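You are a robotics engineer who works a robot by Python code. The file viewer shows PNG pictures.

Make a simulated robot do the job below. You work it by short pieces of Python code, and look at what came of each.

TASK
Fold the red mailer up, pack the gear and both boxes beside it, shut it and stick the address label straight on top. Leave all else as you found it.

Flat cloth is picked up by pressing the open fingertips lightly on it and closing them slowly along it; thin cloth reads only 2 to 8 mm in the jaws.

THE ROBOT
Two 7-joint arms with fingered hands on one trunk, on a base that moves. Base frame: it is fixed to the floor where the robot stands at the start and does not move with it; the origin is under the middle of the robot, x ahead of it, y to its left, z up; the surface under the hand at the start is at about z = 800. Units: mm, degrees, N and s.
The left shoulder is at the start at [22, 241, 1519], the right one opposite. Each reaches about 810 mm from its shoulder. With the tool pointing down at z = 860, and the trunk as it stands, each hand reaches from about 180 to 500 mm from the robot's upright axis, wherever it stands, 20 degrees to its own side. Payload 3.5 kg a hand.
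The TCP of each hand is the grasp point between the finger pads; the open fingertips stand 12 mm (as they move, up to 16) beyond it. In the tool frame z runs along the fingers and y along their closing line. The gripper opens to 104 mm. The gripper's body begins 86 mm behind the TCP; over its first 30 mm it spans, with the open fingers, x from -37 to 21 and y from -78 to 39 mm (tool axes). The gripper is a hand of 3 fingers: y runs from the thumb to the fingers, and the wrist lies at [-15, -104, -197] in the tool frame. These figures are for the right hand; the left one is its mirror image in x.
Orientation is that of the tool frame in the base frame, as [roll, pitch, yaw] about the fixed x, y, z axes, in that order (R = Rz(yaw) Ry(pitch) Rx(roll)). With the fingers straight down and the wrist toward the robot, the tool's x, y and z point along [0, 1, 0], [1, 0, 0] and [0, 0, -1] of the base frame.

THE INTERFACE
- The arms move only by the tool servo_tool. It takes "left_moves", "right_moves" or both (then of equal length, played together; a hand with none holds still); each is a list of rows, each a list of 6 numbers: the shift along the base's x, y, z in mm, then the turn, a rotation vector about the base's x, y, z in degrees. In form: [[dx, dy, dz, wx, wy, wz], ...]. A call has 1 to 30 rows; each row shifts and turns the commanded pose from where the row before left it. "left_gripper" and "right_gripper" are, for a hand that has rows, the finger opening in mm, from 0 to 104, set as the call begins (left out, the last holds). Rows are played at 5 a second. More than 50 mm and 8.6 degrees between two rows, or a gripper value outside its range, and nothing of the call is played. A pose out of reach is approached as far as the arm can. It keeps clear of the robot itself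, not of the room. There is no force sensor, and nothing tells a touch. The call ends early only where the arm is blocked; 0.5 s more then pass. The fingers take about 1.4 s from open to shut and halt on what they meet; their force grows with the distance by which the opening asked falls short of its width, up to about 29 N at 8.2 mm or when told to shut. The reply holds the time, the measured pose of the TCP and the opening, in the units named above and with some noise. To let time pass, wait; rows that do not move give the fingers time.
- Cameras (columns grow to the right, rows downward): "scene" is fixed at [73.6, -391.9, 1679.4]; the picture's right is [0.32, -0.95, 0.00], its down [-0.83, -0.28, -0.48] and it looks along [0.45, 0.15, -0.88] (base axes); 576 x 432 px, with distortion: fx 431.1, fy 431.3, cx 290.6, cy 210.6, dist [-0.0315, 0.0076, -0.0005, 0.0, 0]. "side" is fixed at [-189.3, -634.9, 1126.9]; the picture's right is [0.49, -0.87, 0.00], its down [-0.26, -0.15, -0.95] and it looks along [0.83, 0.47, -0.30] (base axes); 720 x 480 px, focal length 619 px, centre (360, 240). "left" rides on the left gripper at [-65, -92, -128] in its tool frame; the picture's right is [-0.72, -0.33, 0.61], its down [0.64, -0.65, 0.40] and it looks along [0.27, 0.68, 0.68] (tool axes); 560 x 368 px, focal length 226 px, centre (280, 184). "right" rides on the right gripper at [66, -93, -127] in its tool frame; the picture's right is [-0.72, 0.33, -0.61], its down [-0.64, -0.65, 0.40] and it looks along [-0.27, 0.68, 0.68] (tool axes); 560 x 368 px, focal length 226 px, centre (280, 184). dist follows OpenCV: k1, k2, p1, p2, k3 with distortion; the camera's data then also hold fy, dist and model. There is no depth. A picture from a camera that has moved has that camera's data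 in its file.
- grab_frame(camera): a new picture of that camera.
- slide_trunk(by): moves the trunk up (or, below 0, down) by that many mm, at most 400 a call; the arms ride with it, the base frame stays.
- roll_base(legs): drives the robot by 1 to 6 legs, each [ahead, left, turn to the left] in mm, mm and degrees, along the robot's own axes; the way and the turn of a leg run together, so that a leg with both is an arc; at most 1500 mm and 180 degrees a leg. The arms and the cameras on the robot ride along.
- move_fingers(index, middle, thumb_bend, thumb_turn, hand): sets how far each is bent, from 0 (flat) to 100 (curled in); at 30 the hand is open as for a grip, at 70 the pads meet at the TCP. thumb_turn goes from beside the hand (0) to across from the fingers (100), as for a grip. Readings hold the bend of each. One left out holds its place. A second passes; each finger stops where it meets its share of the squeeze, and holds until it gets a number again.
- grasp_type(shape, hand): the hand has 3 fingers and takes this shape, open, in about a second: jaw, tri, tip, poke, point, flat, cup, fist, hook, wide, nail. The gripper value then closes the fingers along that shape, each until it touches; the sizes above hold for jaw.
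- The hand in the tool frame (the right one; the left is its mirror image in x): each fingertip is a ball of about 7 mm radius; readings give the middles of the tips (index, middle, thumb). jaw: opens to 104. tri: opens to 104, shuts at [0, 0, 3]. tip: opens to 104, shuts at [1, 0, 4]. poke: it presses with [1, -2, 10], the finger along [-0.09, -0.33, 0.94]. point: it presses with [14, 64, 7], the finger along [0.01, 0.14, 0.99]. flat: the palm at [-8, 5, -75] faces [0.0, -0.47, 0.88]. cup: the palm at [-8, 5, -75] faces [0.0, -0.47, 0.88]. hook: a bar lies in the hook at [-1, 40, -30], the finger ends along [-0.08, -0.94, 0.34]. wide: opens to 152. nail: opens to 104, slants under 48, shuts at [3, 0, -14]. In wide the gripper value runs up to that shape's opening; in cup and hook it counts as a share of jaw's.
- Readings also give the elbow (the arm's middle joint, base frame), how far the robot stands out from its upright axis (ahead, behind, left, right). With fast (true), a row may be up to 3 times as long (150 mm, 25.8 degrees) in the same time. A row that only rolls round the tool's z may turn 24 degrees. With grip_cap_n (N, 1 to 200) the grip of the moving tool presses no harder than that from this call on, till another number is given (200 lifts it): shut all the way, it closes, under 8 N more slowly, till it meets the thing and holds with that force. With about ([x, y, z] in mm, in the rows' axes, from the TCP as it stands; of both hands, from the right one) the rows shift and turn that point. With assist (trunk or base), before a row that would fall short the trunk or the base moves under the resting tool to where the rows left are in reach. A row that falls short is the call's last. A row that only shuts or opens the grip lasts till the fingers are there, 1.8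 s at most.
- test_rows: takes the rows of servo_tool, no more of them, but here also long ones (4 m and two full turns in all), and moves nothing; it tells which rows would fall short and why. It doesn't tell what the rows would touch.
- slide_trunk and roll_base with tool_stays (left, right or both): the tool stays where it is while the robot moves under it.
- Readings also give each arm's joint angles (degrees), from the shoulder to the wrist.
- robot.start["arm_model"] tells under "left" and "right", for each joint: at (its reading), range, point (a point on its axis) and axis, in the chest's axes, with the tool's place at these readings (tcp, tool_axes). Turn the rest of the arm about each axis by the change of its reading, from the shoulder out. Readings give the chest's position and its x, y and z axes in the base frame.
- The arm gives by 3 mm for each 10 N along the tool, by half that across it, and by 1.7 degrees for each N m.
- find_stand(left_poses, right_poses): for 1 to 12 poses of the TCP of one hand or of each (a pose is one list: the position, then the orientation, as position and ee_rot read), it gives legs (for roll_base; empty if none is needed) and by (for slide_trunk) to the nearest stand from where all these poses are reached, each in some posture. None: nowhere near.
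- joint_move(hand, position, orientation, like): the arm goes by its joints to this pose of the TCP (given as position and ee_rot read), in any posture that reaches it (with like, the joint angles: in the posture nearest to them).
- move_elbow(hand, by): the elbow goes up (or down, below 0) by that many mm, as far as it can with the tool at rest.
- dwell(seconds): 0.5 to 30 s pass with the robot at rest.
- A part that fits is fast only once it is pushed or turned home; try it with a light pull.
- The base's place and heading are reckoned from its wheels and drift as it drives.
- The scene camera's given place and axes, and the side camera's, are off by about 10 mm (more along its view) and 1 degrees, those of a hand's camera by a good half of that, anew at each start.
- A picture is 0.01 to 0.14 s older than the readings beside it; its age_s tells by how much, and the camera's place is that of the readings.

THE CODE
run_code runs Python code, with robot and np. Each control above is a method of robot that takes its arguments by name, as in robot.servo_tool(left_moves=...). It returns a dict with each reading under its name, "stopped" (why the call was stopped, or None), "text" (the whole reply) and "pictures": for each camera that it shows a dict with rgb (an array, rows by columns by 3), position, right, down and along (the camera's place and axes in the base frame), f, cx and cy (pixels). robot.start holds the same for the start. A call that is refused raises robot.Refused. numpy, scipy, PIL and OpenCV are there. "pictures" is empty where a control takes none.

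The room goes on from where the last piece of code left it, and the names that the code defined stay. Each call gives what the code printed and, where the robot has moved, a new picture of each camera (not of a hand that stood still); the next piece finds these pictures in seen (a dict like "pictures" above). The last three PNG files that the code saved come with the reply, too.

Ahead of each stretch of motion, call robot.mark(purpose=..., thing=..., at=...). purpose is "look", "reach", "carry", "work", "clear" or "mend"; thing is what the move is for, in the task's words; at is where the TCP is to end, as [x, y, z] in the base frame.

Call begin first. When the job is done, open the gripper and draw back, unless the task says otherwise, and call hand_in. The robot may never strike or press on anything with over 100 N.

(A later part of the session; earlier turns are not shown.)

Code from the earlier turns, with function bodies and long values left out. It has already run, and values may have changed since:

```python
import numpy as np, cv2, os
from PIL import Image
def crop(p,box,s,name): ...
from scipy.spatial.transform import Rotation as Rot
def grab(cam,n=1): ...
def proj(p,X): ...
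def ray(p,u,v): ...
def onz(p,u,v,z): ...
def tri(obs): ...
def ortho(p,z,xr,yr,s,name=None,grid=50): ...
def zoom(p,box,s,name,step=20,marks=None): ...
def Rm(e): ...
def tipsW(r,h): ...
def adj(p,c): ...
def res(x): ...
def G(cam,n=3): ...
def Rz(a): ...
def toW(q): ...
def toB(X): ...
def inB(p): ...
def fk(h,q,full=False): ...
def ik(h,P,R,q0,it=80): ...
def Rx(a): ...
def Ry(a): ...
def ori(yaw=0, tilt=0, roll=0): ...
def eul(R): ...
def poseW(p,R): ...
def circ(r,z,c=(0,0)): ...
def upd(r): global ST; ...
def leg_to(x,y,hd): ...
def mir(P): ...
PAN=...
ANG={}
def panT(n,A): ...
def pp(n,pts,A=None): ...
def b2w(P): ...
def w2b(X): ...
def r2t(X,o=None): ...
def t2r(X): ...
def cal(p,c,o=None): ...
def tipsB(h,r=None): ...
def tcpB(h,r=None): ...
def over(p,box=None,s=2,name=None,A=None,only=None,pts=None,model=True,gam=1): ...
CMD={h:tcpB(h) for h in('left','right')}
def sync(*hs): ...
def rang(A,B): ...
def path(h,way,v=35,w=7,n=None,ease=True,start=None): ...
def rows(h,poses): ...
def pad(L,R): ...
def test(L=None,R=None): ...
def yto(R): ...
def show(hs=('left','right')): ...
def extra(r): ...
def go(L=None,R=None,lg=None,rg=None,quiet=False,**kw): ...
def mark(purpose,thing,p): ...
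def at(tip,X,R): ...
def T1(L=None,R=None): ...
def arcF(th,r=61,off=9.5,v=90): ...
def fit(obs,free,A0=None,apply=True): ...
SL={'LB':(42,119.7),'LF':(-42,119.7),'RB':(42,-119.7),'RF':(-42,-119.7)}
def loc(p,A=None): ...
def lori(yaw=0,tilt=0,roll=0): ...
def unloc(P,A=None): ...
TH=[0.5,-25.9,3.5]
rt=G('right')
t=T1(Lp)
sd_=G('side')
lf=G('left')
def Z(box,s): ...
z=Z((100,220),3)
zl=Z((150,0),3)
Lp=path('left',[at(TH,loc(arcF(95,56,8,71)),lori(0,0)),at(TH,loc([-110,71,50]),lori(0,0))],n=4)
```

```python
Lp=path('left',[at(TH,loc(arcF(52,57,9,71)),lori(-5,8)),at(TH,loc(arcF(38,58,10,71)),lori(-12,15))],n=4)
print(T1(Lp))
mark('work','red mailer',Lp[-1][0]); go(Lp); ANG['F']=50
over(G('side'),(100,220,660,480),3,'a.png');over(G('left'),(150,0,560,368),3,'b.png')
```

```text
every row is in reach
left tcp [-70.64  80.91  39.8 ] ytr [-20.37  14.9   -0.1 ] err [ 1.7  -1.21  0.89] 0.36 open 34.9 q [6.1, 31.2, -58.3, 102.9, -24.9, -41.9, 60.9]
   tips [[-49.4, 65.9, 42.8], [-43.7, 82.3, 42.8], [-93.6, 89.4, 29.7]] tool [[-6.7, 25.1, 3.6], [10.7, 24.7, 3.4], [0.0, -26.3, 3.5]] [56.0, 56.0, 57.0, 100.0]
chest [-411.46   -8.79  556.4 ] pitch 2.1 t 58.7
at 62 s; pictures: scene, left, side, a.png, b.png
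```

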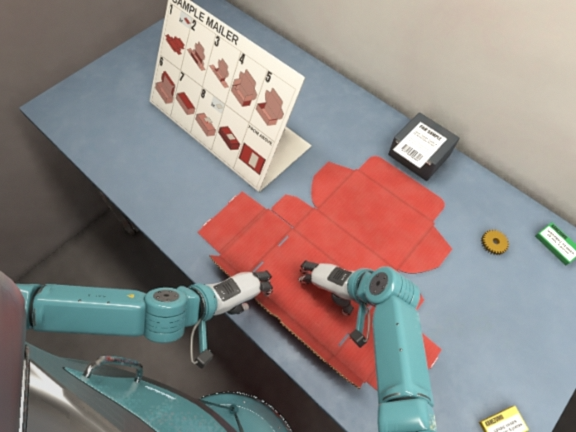

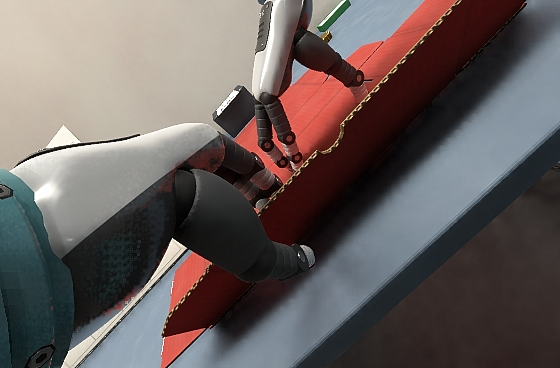

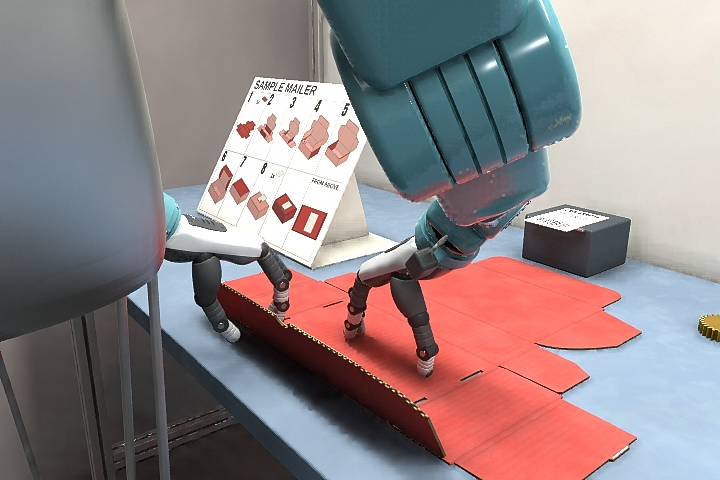

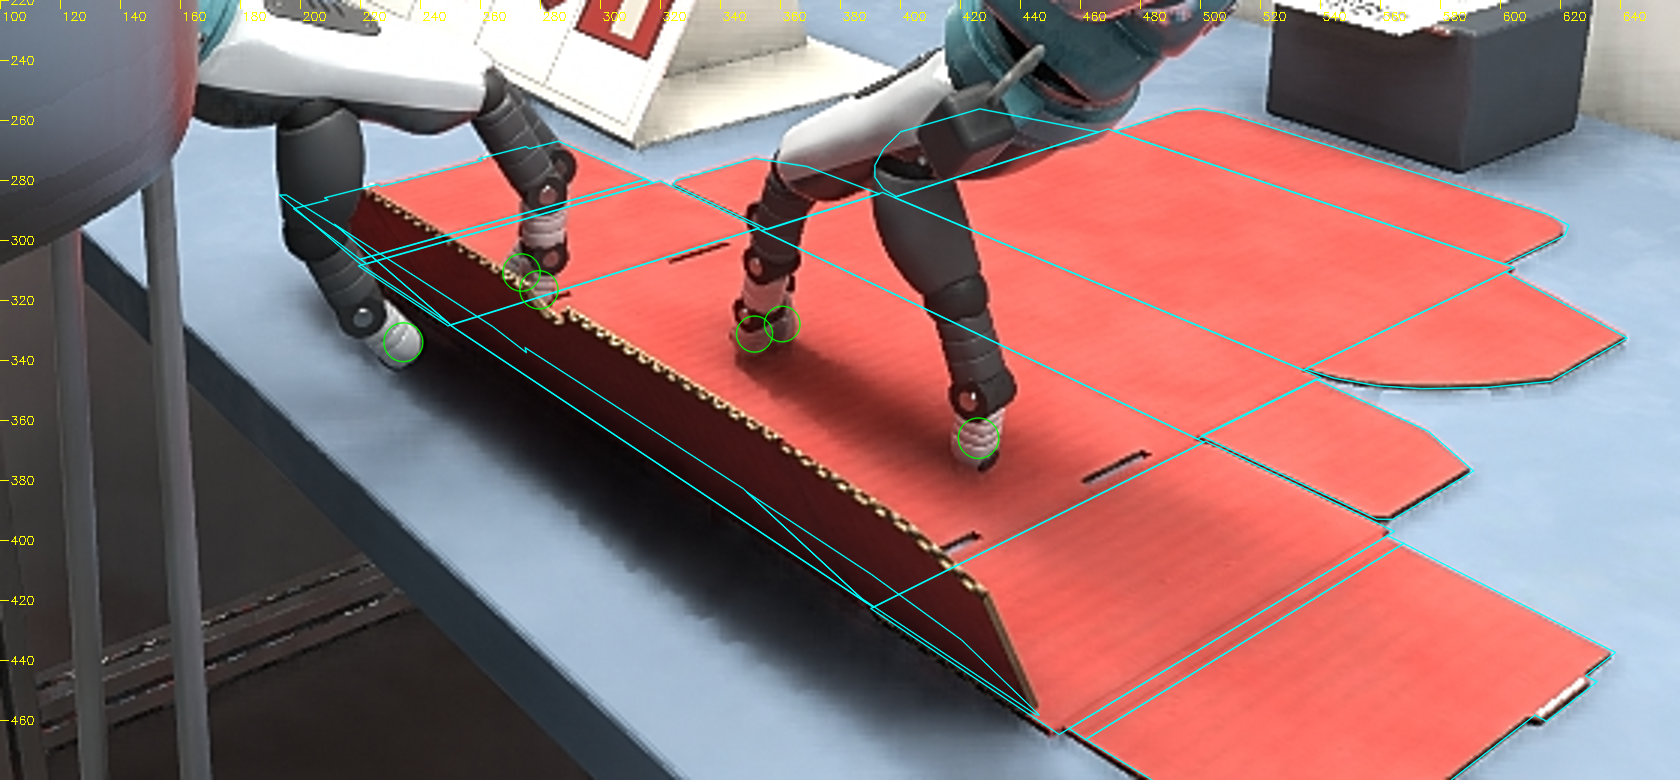

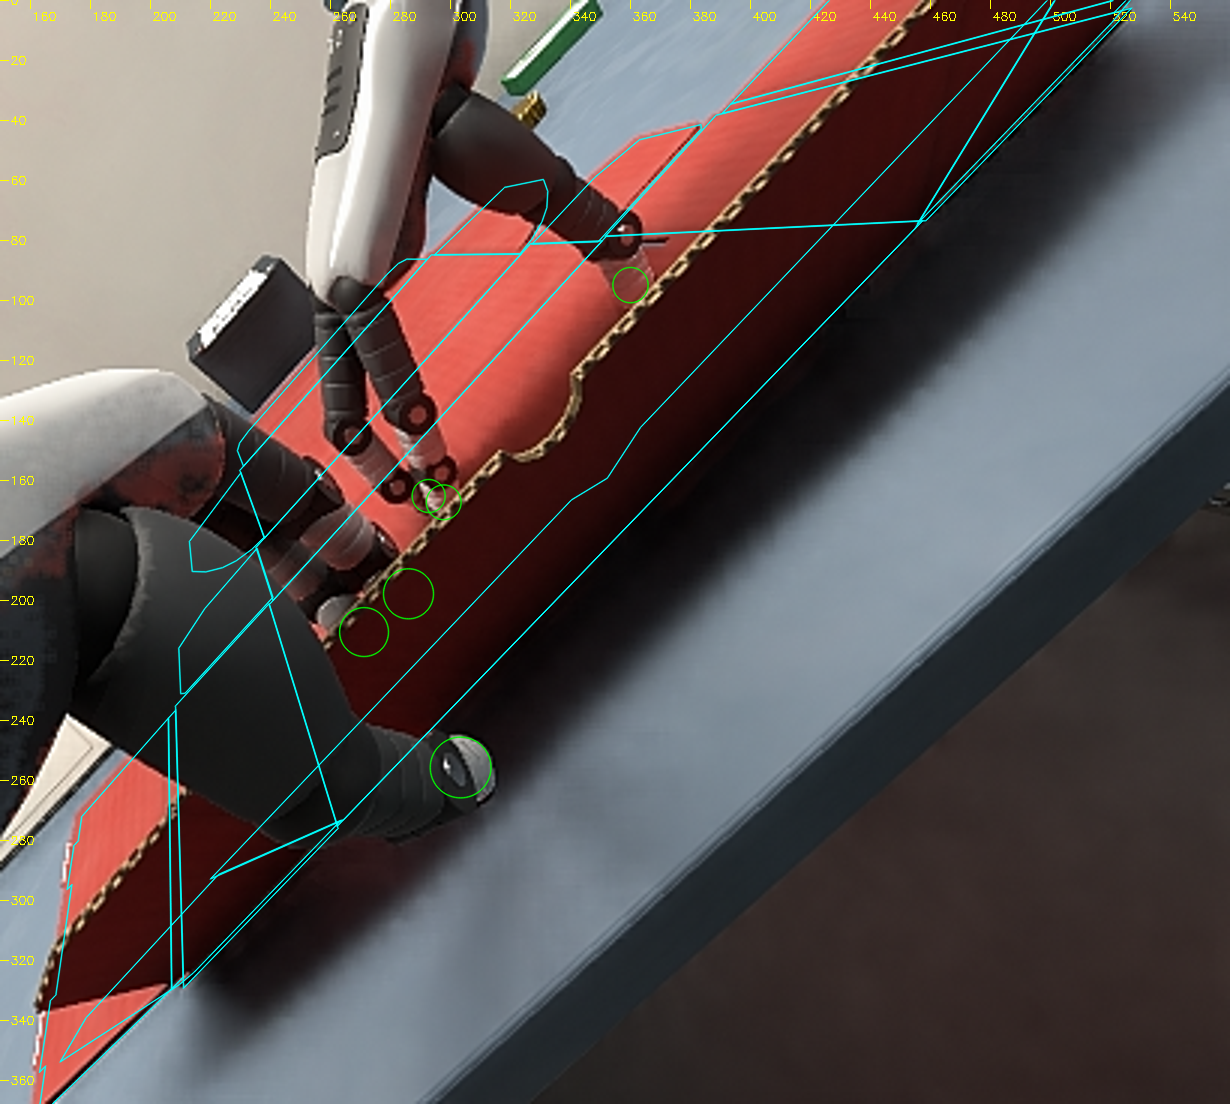

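```python
sd_=G('side',2); lf=G('left',2); ANG['F']=65
fit([(sd_,'eFR',(-136.5,-198.5),z(987,593)),(sd_,'F',(-155,-10),z(570,312)),(lf,'F',(-155,10),zl(502,453)),(lf,'F',(-155,-10),zl(575,376))],['F'])
Lp=[]
for th,v,off in((48,77,11),(60,84,9),(74,86,8),(88,86,8),(102,86,8),(115,86,8),(127,86,8),(137,86,8),(143,86,8),(145,86,8)):
    k=min(1,(th-38)/(116-38)); Lp.append(at(TH,loc(arcF(th,57,off,v)),lori(-12+12*k,15-15*k)))
t=T1(Lp); print(t)
if 'every row' in t:
    mark('work','red mailer',Lp[-1][0]); go(Lp); show(['right']); ANG['F']=143
    PMAX={c:G(c,1) for c in('side','left')}
    over(PMAX['side'],(100,220,660,480),3,'a.png');over(PMAX['left'],(150,0,560,368),3,'b.png')
```

```text
{'F': (64.4, 0.5)} res [2.9 2.8 2.3 1.8]
every row is in reach
left tcp [25.94 89.08 46.3 ] ytr [-8.1 -0.6 -0.1] err [0.04 0.7  2.55] 0.61 open 37.4 q [25.7, 20.5, -56.2, 86.7, 3.8, -58.5, 49.9]
   tips [[49.8, 78.9, 42.4], [51.9, 96.2, 42.6], [-3.0, 94.1, 44.0]] tool [[-6.7, 25.1, 3.6], [10.7, 24.7, 3.4], [0.9, -29.3, 2.6]] [56.0, 56.0, 55.0, 100.0]
chest [-412.68   -9.28  556.  ] pitch 2.1 t 67.7
right tcp [ 24.95 -30.61  11.8 ] ytr [83.61  1.5  -0.5 ] err [4.1  2.93 8.3 ] 1.61 open 91.0 q [35.5, 4.9, -43.8, 47.9, 65.2, -54.4, -72.8]
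   tips [[26.0, 27.9, 10.8], [41.9, 27.7, 9.6], [18.3, -85.2, 9.1]] tool [[5.5, 58.2, 2.5], [-10.3, 59.8, 3.9], [0.6, -55.0, 1.3]] [31.0, 30.0, 38.0, 97.0]
chest [-412.68   -9.28  556.  ] pitch 2.1 t 67.7
at 69 s; pictures: scene, left, side, a.png, b.png
```

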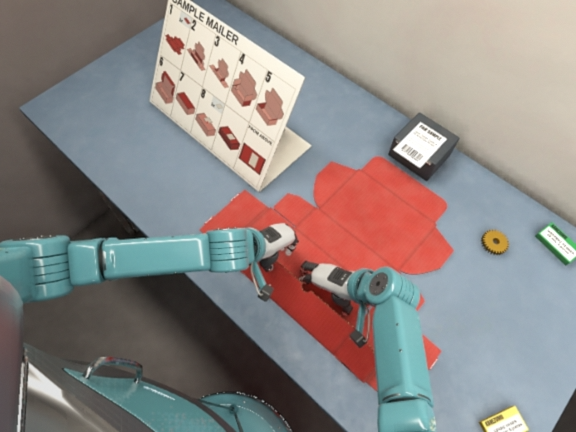

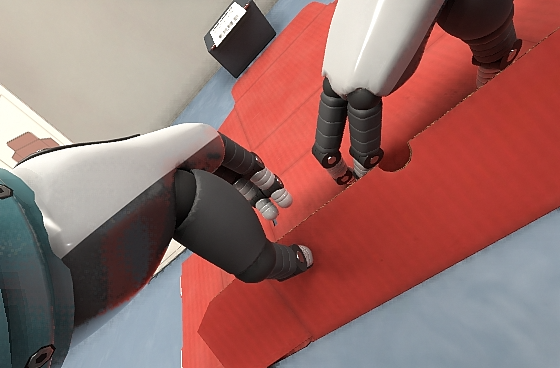

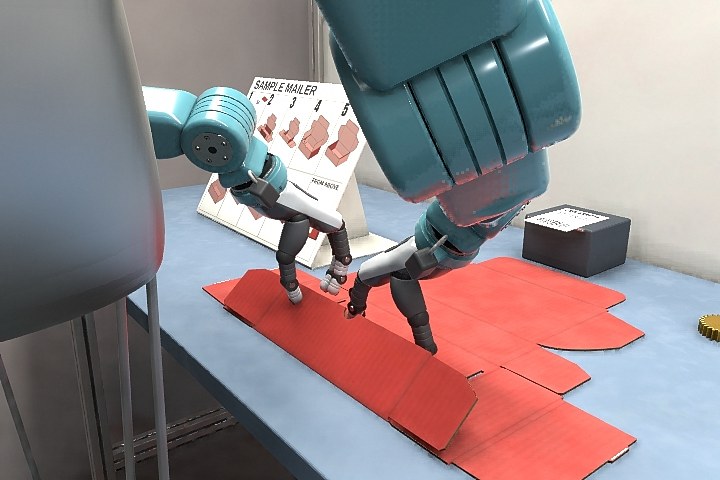

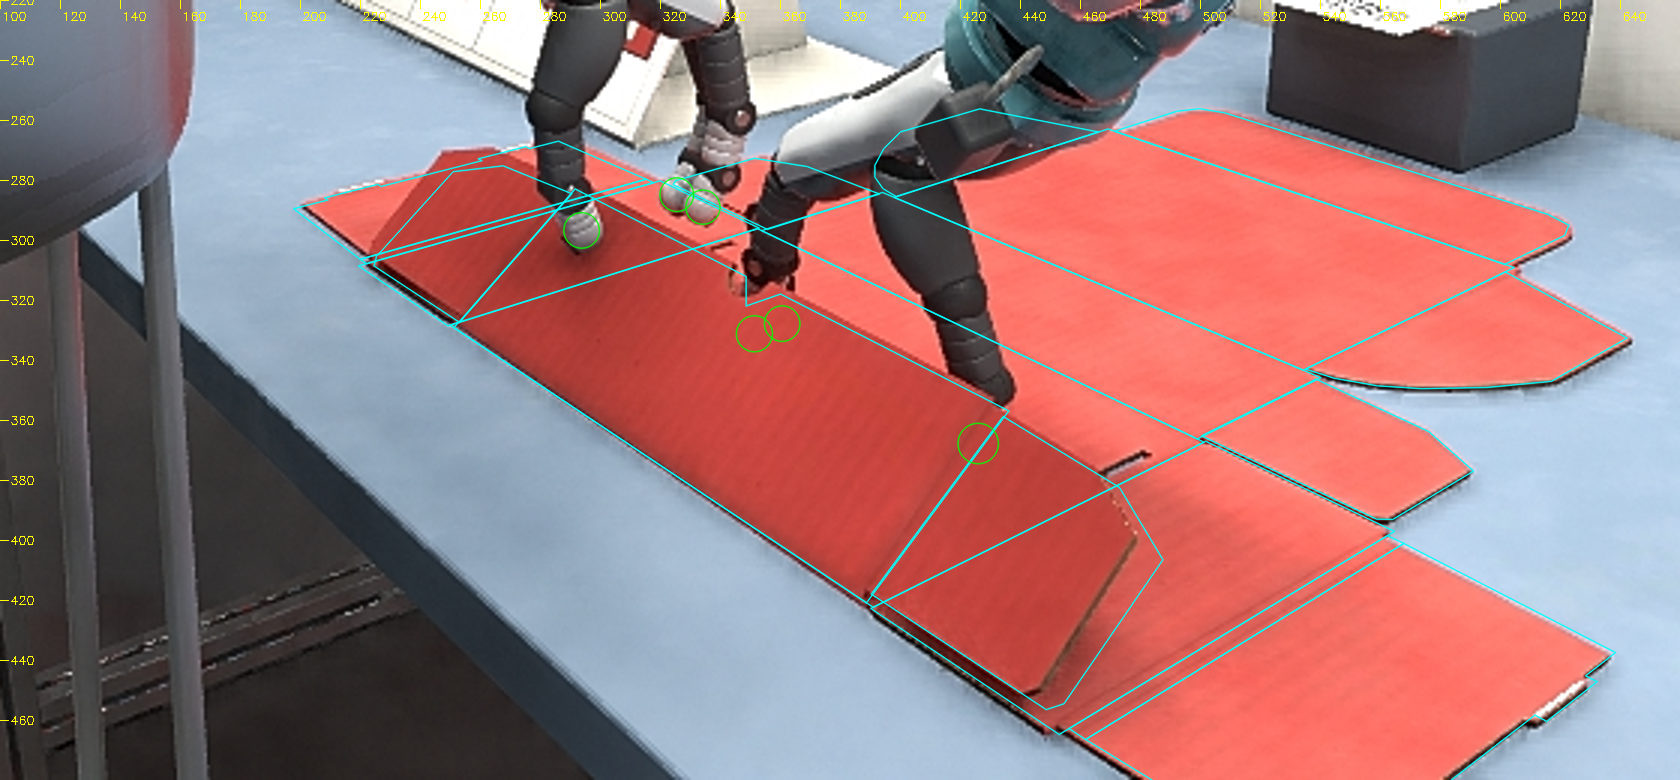

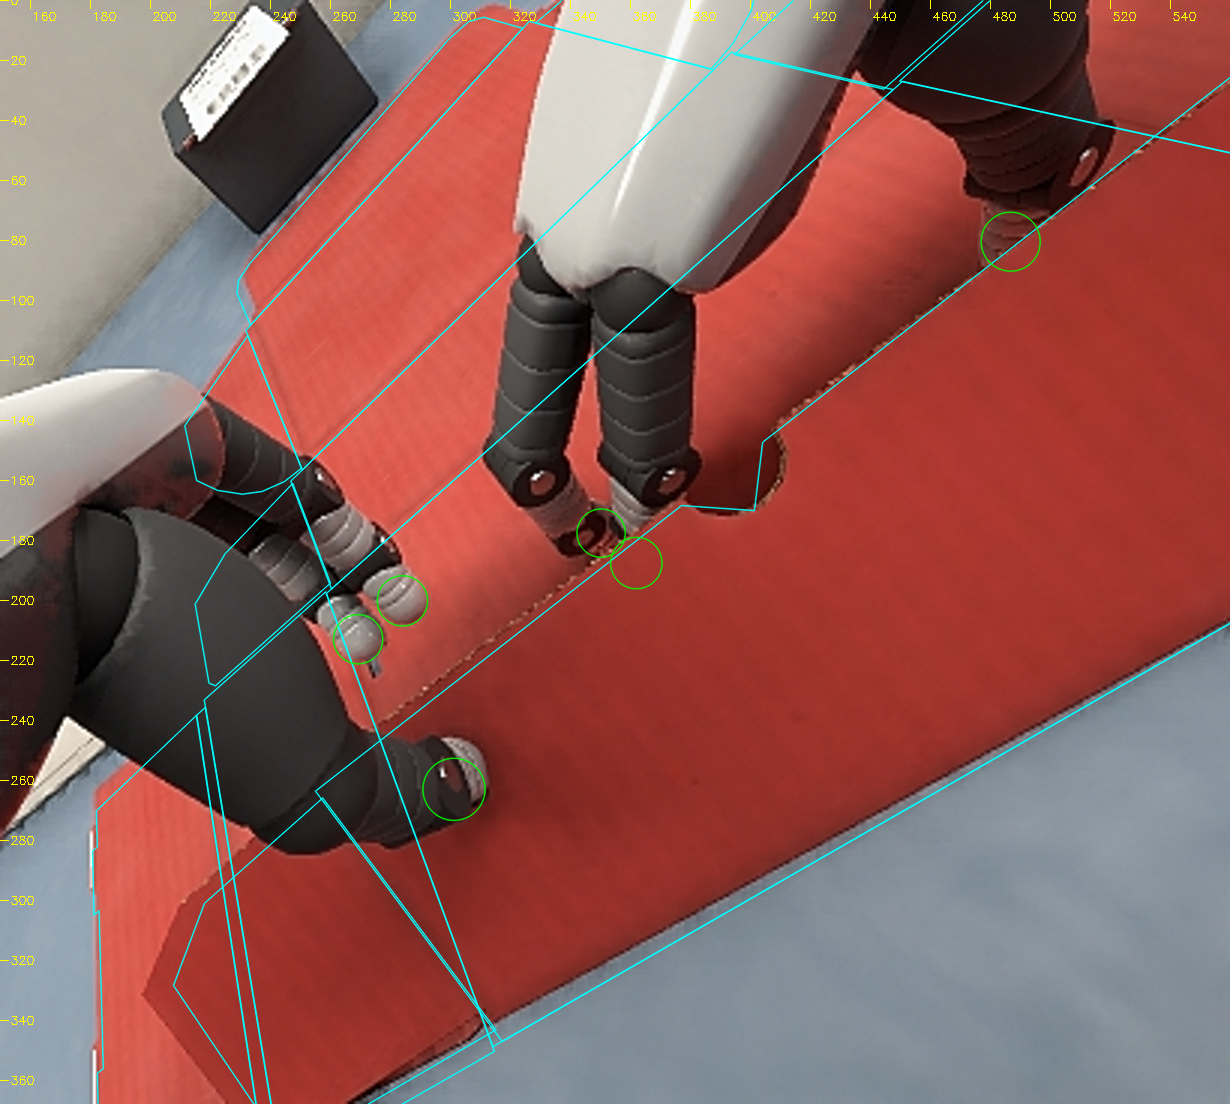

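```python
Lp=[at(TH,loc(arcF(th,57,8,86)),lori(0,0)) for th in(135,120,103,86)]+[(loc([-83,86,54]),lori(0,0))]
mark('work','red mailer',Lp[-1][0]); go(Lp)
sd_=PMAX['side']; lf=PMAX['left']
fit([(sd_,'iL',(-73.5,281.5),z(300,205)),(sd_,'iR',(73.5,-281.5),z(1611,655)),(sd_,'dR',(280,-181),z(1632,338)),(sd_,'dR',(221,-181),z(1560,378)),(sd_,'oR',(-81,-203),z(1048,734)),
(sd_,'eFL',(-136.5,198.5),z(441,151)),(sd_,'eFR',(-136.5,-198.5),z(1136,537)),(lf,'F',(-155,10),zl(682,505)),(lf,'F',(-155,-10),zl(778,425)),(lf,'eFL',(-136.5,198.5),zl(142,993))],['du','dv','yaw','F'])
ANG['F']=85
over(G('side'),(100,220,660,480),3,'a.png');over(G('left'),(150,0,560,368),3,'b.png')
```

```text
left tcp [-42.28  97.93  54.2 ] ytr [-8.2 -0.1 -0.1] err [ 2.05 -0.91  0.2 ] 0.19 open 34.6 q [16.7, 27.5, -57.2, 102.9, -2.6, -64.0, 55.1]
   tips [[-18.4, 87.7, 50.6], [-16.3, 105.0, 50.7], [-68.2, 101.3, 51.4]] tool [[-6.7, 25.1, 3.6], [10.7, 24.7, 3.4], [-0.4, -26.1, 2.8]] [56.0, 56.0, 57.0, 100.0]
chest [-412.04   -8.52  554.8 ] pitch 2.1 t 70.7
{'du': (28.7, 0.4), 'dv': (2.4, 0.3), 'yaw': (-9.0, 0.1), 'F': (129.6, 0.6)} res [2.2 0.8 1.7 2.  1.6 1.1 1.2 1.1 4.7 2.3]
at 74 s; pictures: scene, left, side, a.png, b.png
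```

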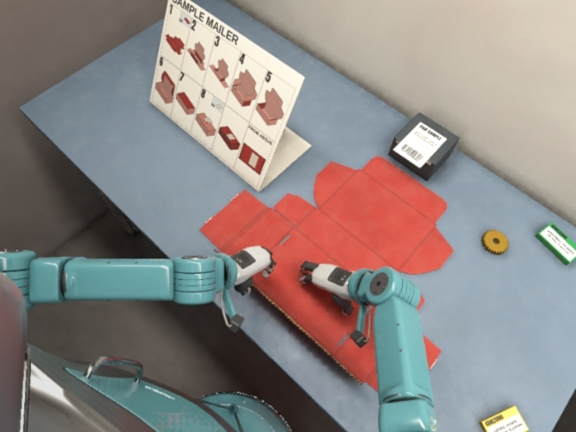

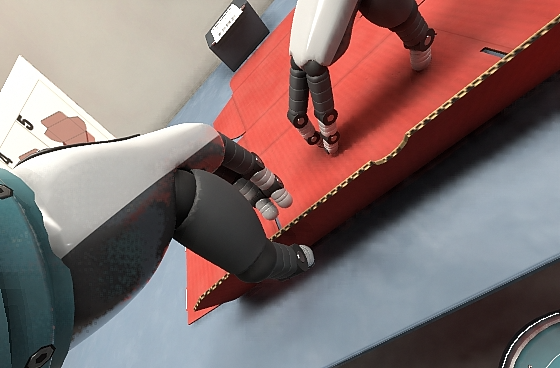

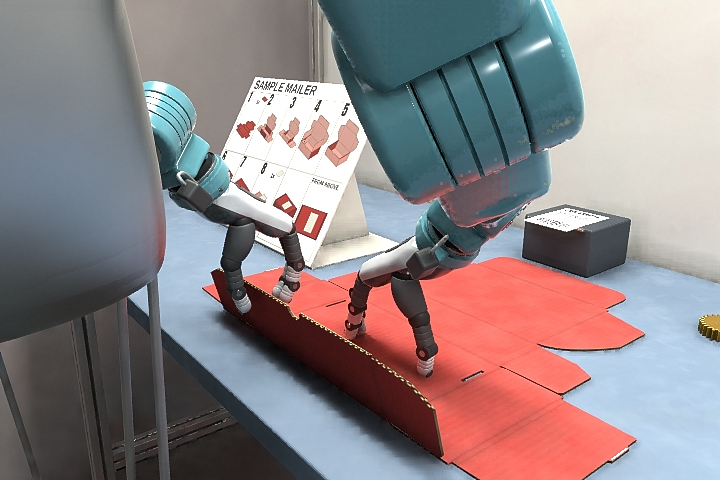

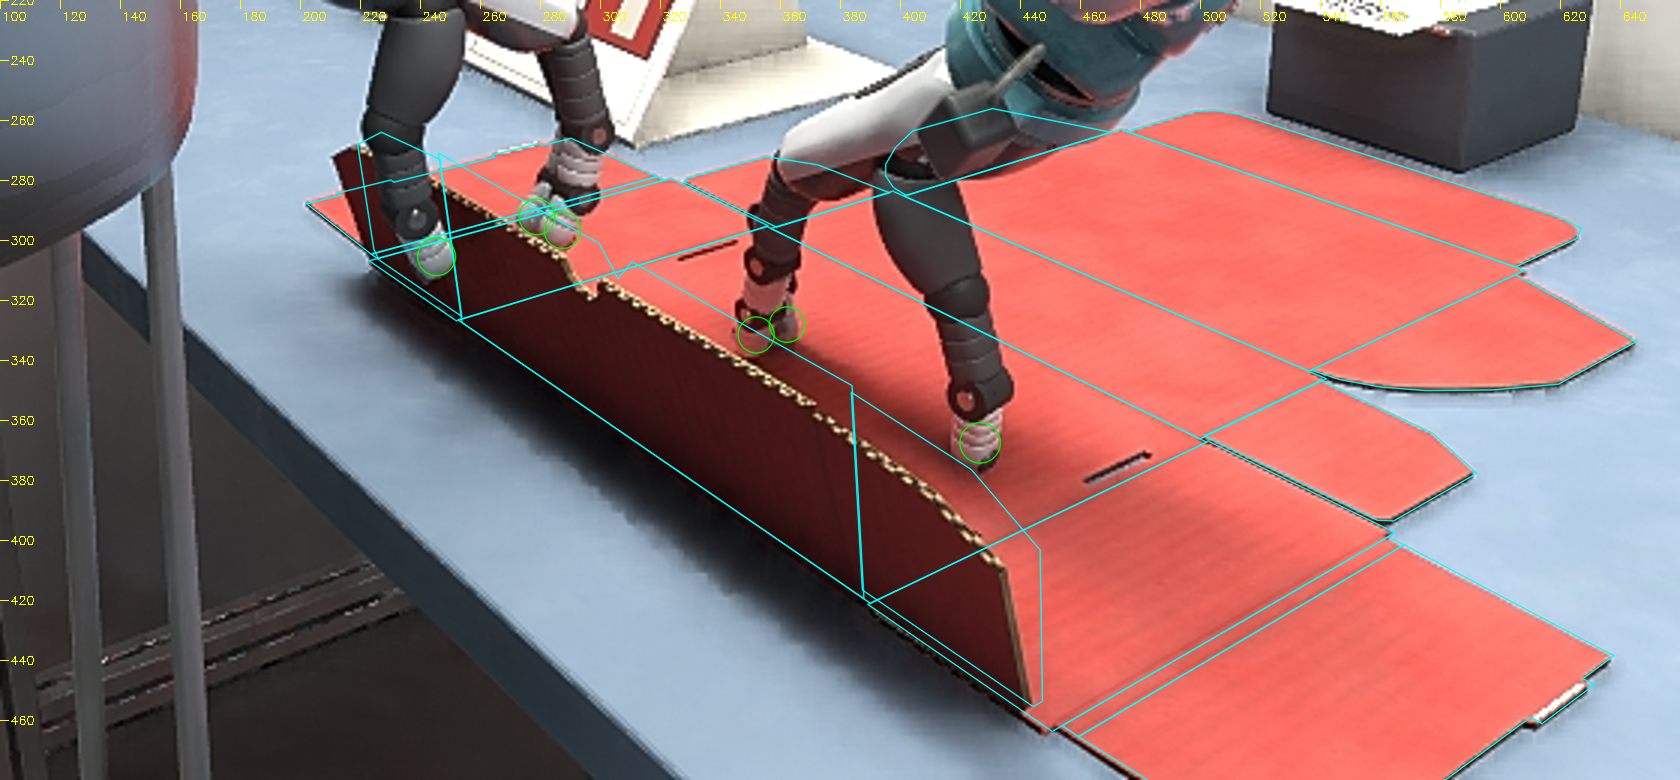

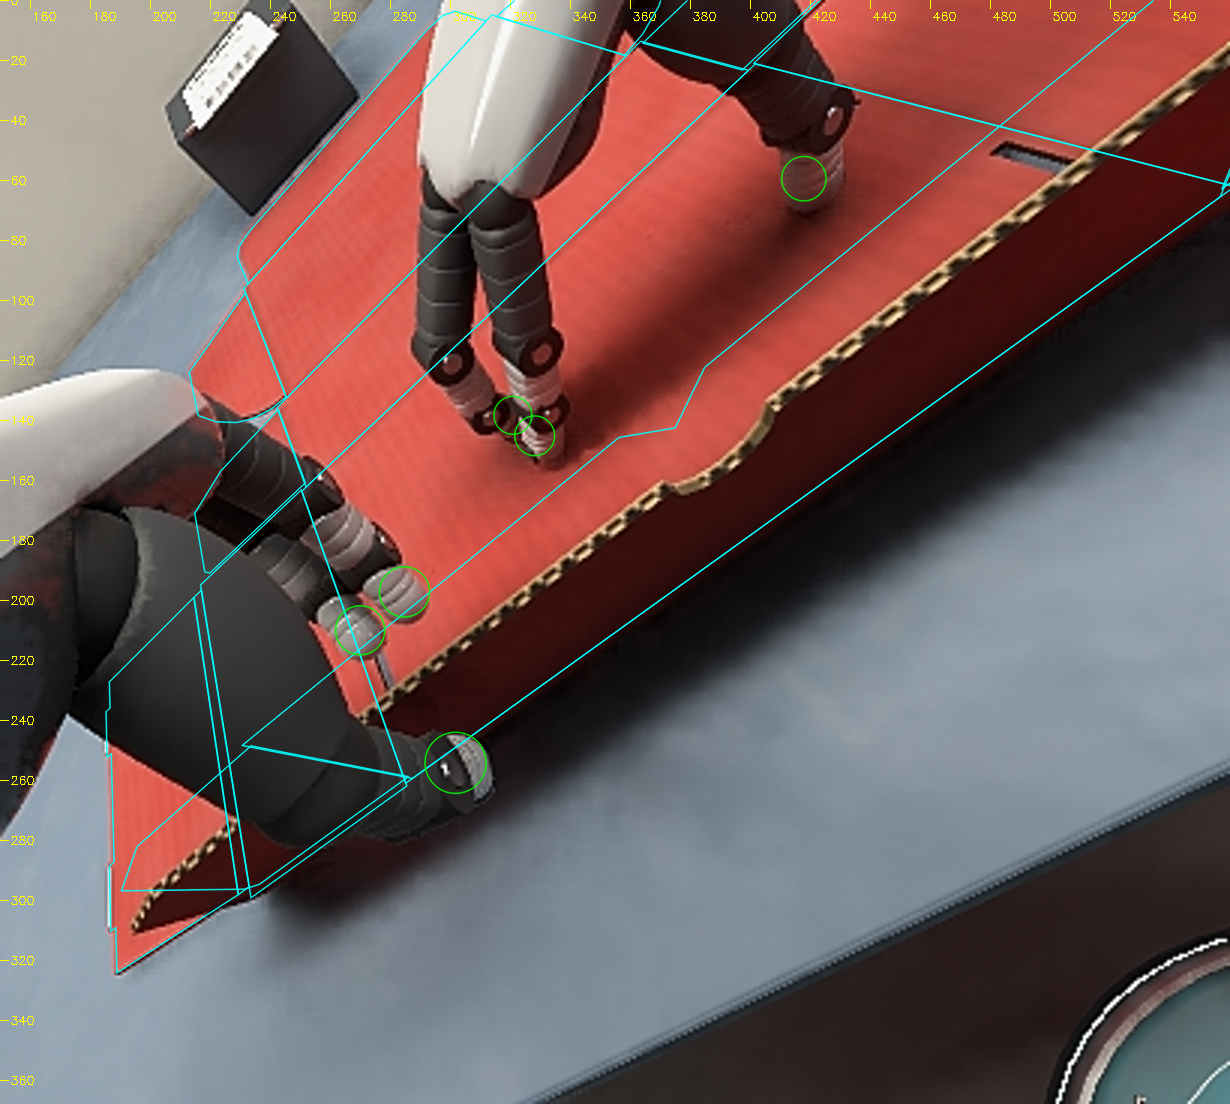

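```python
a=zoom(PMAX['side'],(370,330,500,470),7,None,step=10); b=zoom(G('side',4),(370,330,500,470),7,None,step=10)
Image.fromarray(np.hstack([a,b])).save('a.png')
a=zoom(PMAX['side'],(195,240,365,350),6,None,step=10); b=zoom(G('side',4),(195,240,365,350),6,None,step=10)
Image.fromarray(np.vstack([a,b])).save('b.png')
over(G('right'),None,2.5,'c.png',dict(ANG,F=73))
print(unloc(tipsB('left')))
```

```text
[[ -59.93   76.9    50.57]
 [ -60.58   94.29   50.74]
 [-111.21   82.46   51.45]]
at 80 s; pictures: a.png, b.png, c.png
```

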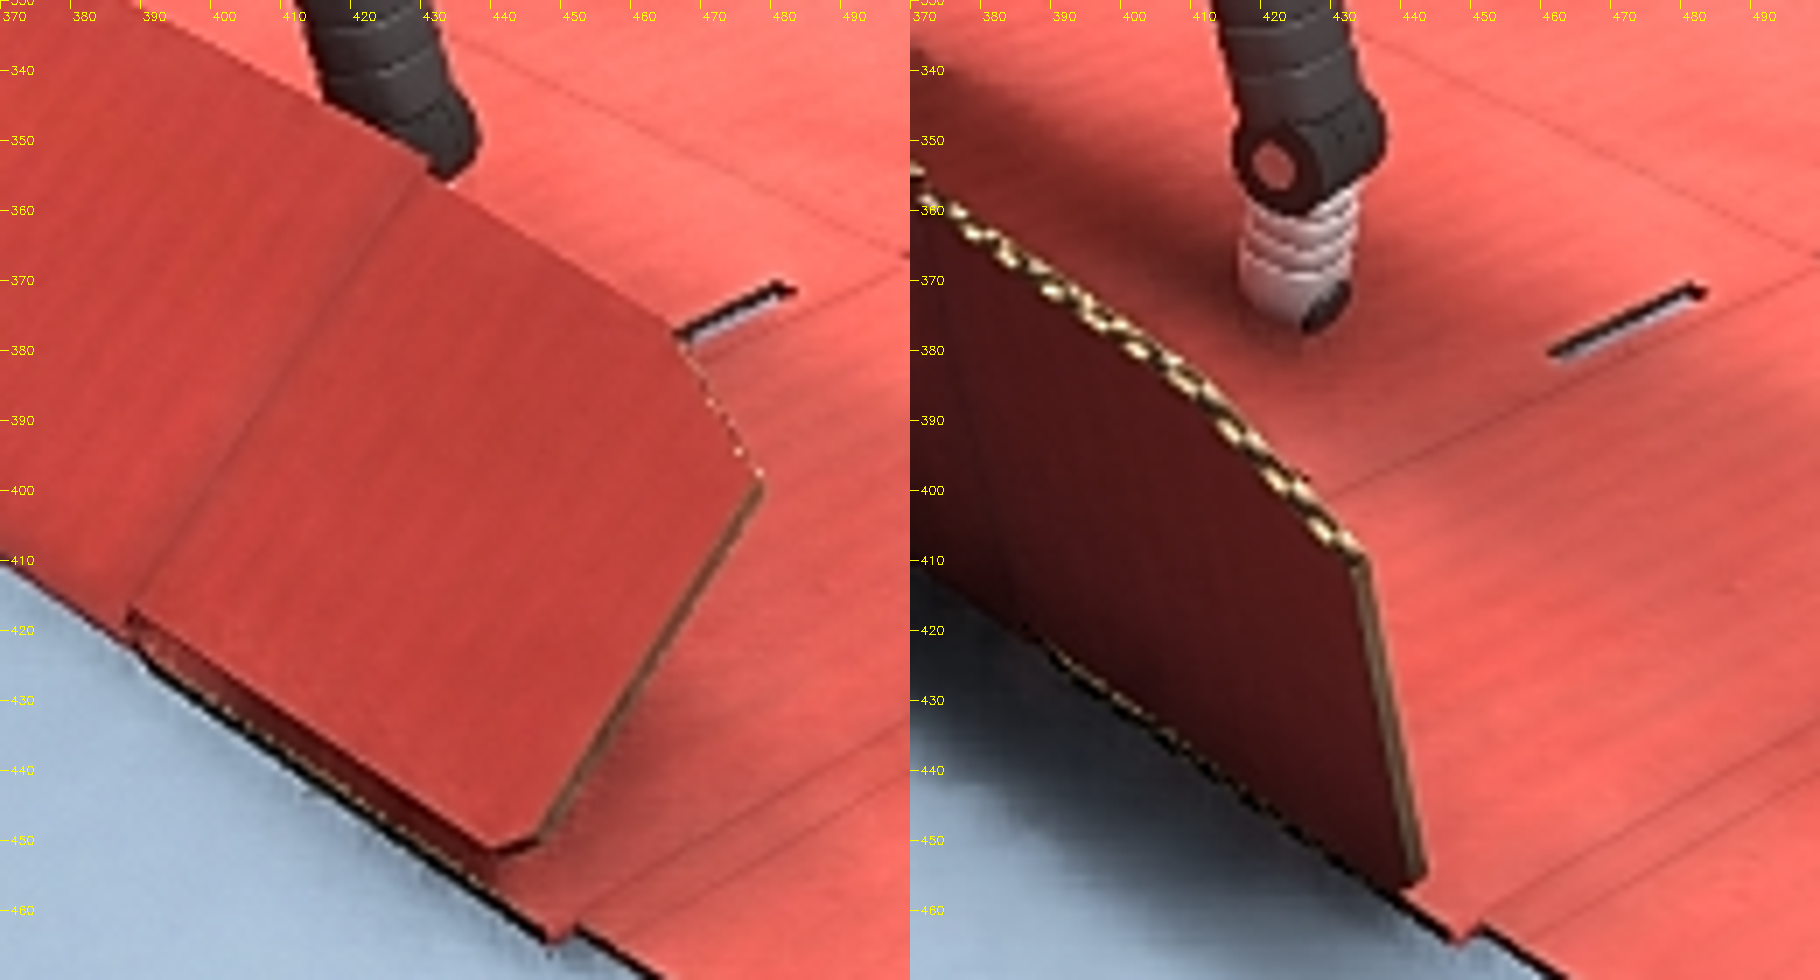

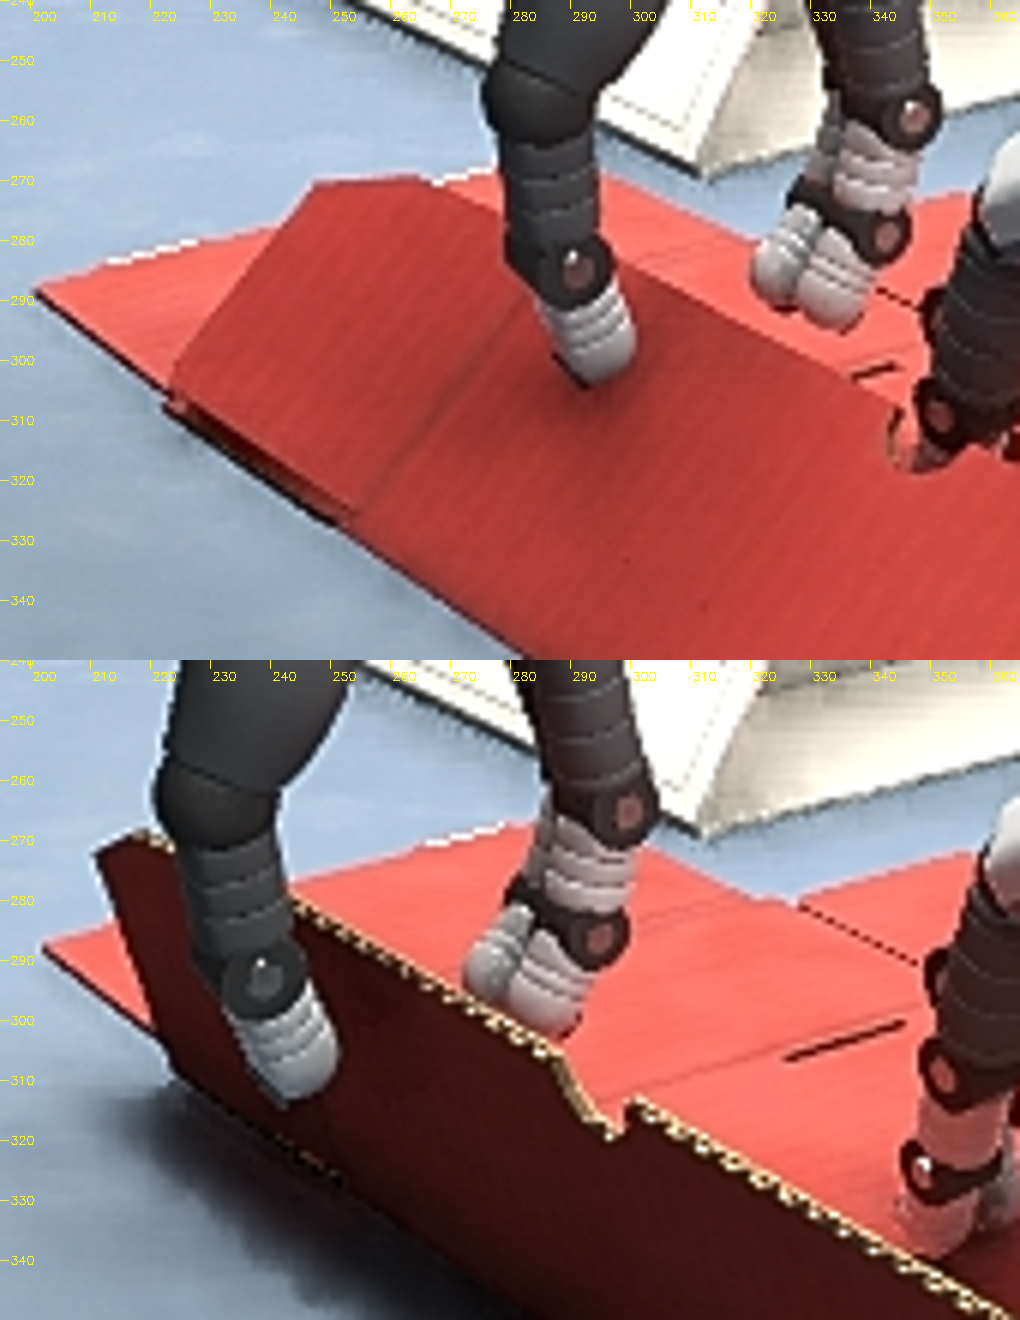

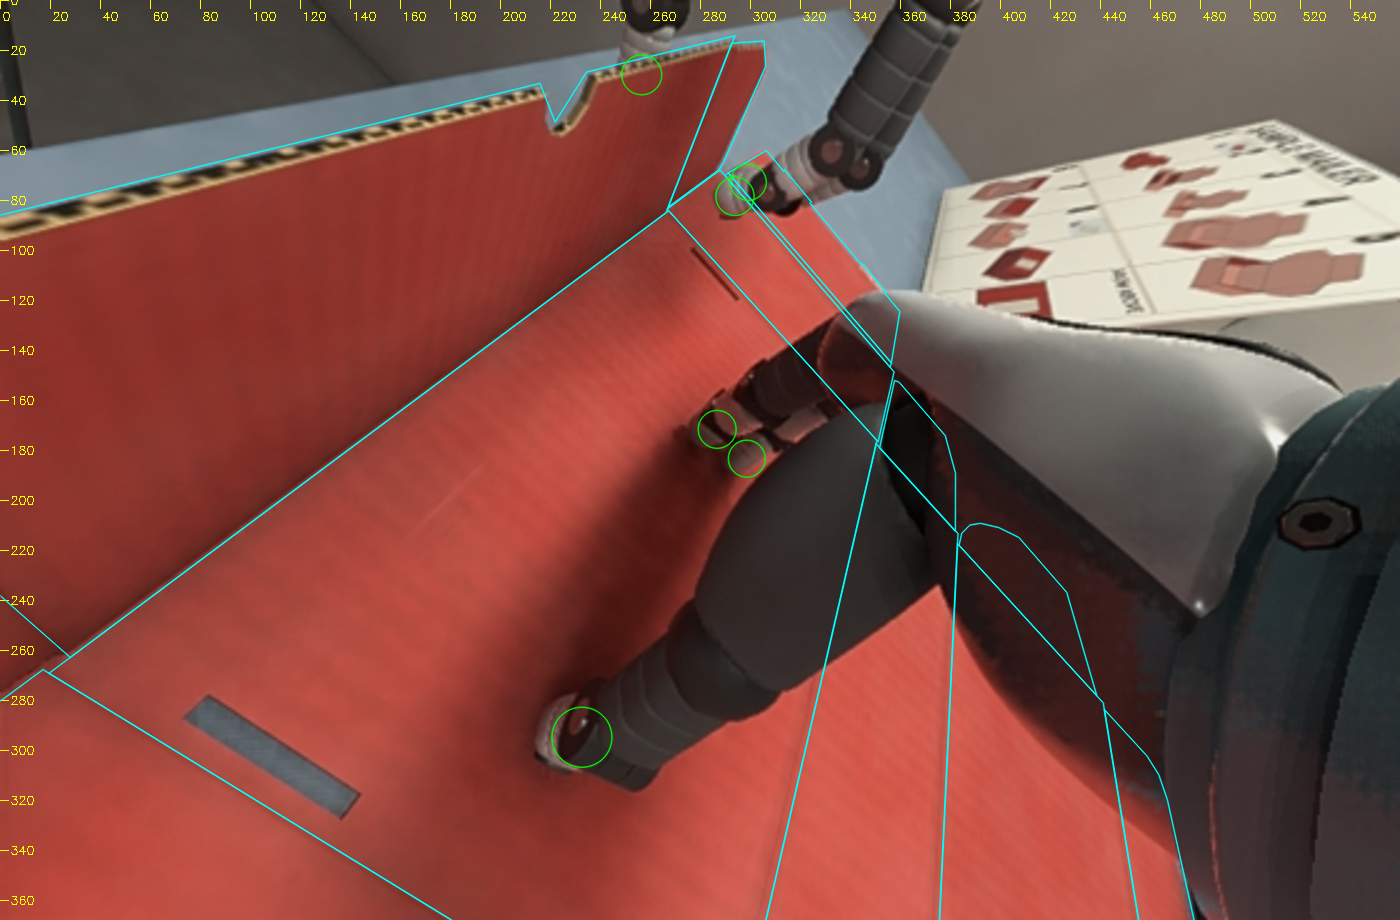

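```python
def panT(n,A):
    par,h,ax,_=PAN[n]
    if par is None:
        R=Rz(A.get('yaw',0))@Ry(A.get('pitch',0))@Rx(A.get('roll',0)); return R,np.array([A.get('du',0),A.get('dv',0),A.get('dw',0)],float)
    R,t=panT(par,A); h=np.array([*h,A.get('hz',0.)]); Ri=Rot.from_rotvec(np.array(ax)*np.radians(A.get(n,0))).as_matrix()
    return R@Ri,R@(h-Ri@h)+t
sd_=PMAX['side']; z7=Z((370,330),7); z6=Z((195,240),6)
o=-1.;i_=1.
obs=[(sd_,'eFR',(-136.5,-198.5,o),z7(760,478)),(sd_,'eFR',(-149.5,-173,o),z7(680,340)),(sd_,'F',(-155,-123.5,o),z7(428,160)),(sd_,'eFR',(-83,-123,o),z7(130,605)),(sd_,'eFR',(-83,-195,o),z7(495,849)),
(sd_,'oR',(-81,-203,i_),z7(555,942)),(sd_,'base',(58,-119.7,i_),z7(787,288)),(sd_,'eFL',(-136.5,198.5,o),z6(316,184)),(sd_,'eFL',(-149.5,173,o),z6(416,176)),(sd_,'eFL',(-83,123,o),z6(355,512)),(sd_,'iL',(-73.5,281.5,i_),z6(34,288)),(sd_,'dR',(280,-181,i_),z(1632,338)),
(PMAX['left'],'F',(-155,10,o),zl(682,505)),(PMAX['left'],'F',(-155,-10,o),zl(778,425)),(PMAX['left'],'eFL',(-136.5,198.5,o),zl(142,993))]
fit(obs,['du','dv','yaw','F','hz'],dict(ANG,F=130),apply=False)
fit(obs,['du','dv','yaw','F','hz','eFL','eFR'],dict(ANG,F=130),apply=False)
sd_=G('side',3)
z7b=lambda x,y:z7(x-910,y); z6b=lambda x,y:z6(x,y-660)
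obs=[(sd_,'eFR',(-136.5,-198.5,0),z7b(1357,558)),(sd_,'oR',(-81,-203,i_),z7b(1459,943)),(sd_,'base',(58,-119.7,i_),z7b(1698,290)),(sd_,'base',(26,-119.7,i_),z7b(1556,355)),(sd_,'eFL',(-136.5,198.5,o),z6b(95,855)),(sd_,'iL',(-73.5,281.5,i_),z6b(42,946)),(sd_,'base',(42,119.7,i_),z6b(845,1040)),(sd_,'F',(-155,-10,0),z6b(632,1103)),(sd_,'F',(-155,10,0),z6b(555,1050))]
fit(obs,['du','dv','yaw','F'],dict(ANG,F=73,hz=1))
```

```text
{'du': (26.2, 0.4), 'dv': (1.9, 0.3), 'yaw': (-9.0, 0.1), 'F': (136.6, 0.9), 'hz': (1.6, 0.4)} res [3.8 2.6 3.1 2.3 4.3 0.4 0.4 1.5 0.7 1.9 0.3 1.4 0.8 3.9 2.1]
{'du': (26.3, 0.4), 'dv': (1.5, 0.3), 'yaw': (-9.0, 0.1), 'F': (138.5, 0.7), 'hz': (0.8, 0.3), 'eFL': (-4.2, 0.9), 'eFR': (-5.8, 0.6)} res [0.8 3.2 0.9 1.1 0.4 0.9 0.8 0.4 0.6 0.7 0.2 1.6 1.  4.6 3.1]
{'du': (26.7, 0.5), 'dv': (1.8, 0.3), 'yaw': (-9.4, 0.1), 'F': (75.7, 0.5)} res [1.2 0.3 0.3 0.5 1.7 0.4 0.2 2.7 0.8]
at 83 s; pictures: none, as the robot has not moved
```

```python
RR=lori(90,0)
Rp=[(CMD['right'][0]+[1,1,12],CMD['right'][1]),(loc([14,-28,19]),RR),(loc([25,-24,17]),RR),(loc([25,-24,9]),RR),(loc([25,-24,3]),RR)]
Lp=[CMD['left']]*3+[at(TH,loc(arcF(72,55,9,84)),lori(0,0))]
for th in(82,96,111,126,140,152,161,166,167):
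    Lp.append(at(TH,loc(arcF(th,55,8,84)),lori(0,0)))
t=T1(Lp,Rp); print(t)
if 'every row' in t:
    mark('work','red mailer',Lp[-1][0]); go(Lp,Rp); ANG['F']=163
    PMAX={c:G(c,1) for c in('side','left','right')}; tipmax=tipsB('left')
    Lp=[at(TH,loc(arcF(th,55,8,84)),lori(0,0)) for th in(158,142,122,102,86)]+[(loc([-82,84,54]),lori(0,0))]
    go(Lp)
    over(PMAX['side'],(100,220,660,480),3,'a.png');over(G('side'),(100,220,660,480),3,'b.png',dict(ANG,F=88)); over(G('left'),(150,0,560,368),3,'c.png',dict(ANG,F=88))
```

```text
every row is in reach
left tcp [37.37 84.16 37.7 ] ytr [-9.2 -1.3  0. ] err [-0.63 -0.41 13.03] 1.31 open 42.0 q [27.7, 18.0, -56.2, 80.7, 5.7, -55.8, 47.1]
   tips [[61.0, 73.5, 33.5], [63.4, 90.8, 33.7], [3.0, 92.2, 35.7]] tool [[-6.7, 25.1, 3.6], [10.7, 24.7, 3.4], [2.4, -35.2, 2.8]] [56.0, 56.0, 51.0, 100.0]
right tcp [ 48.86 -24.39  11.1 ] ytr [80.82  1.6  -0.6 ] err [1.46 1.56 8.1 ] 1.72 open 93.8 q [40.8, -0.3, -41.3, 34.5, 67.2, -51.7, -77.9]
   tips [[52.8, 34.0, 10.2], [70.3, 33.2, 8.7], [38.9, -83.0, 8.4]] tool [[5.5, 58.2, 2.5], [-11.9, 60.2, 4.2], [0.5, -59.5, 1.0]] [31.0, 29.0, 38.0, 98.0]
chest [-417.29   -9.34  555.9 ] pitch 2.0 t 88.2
left tcp [-38.97  96.96  55.7 ] ytr [-9.3 -0.  -0. ] err [ 1.58 -1.1   1.7 ] 0.09 open 35.1 q [17.3, 27.3, -57.0, 102.5, -1.6, -63.4, 53.7]
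   tips [[-15.3, 86.3, 52.1], [-12.9, 103.5, 52.3], [-64.2, 99.6, 53.0]] tool [[-6.7, 25.1, 3.6], [10.7, 24.7, 3.4], [-1.5, -25.3, 2.7]] [56.0, 56.0, 56.0, 100.0]
chest [-413.44   -9.56  555.7 ] pitch 2.1 t 91.2
at 95 s; pictures: scene, right, left, side, a.png, b.png, c.png
```

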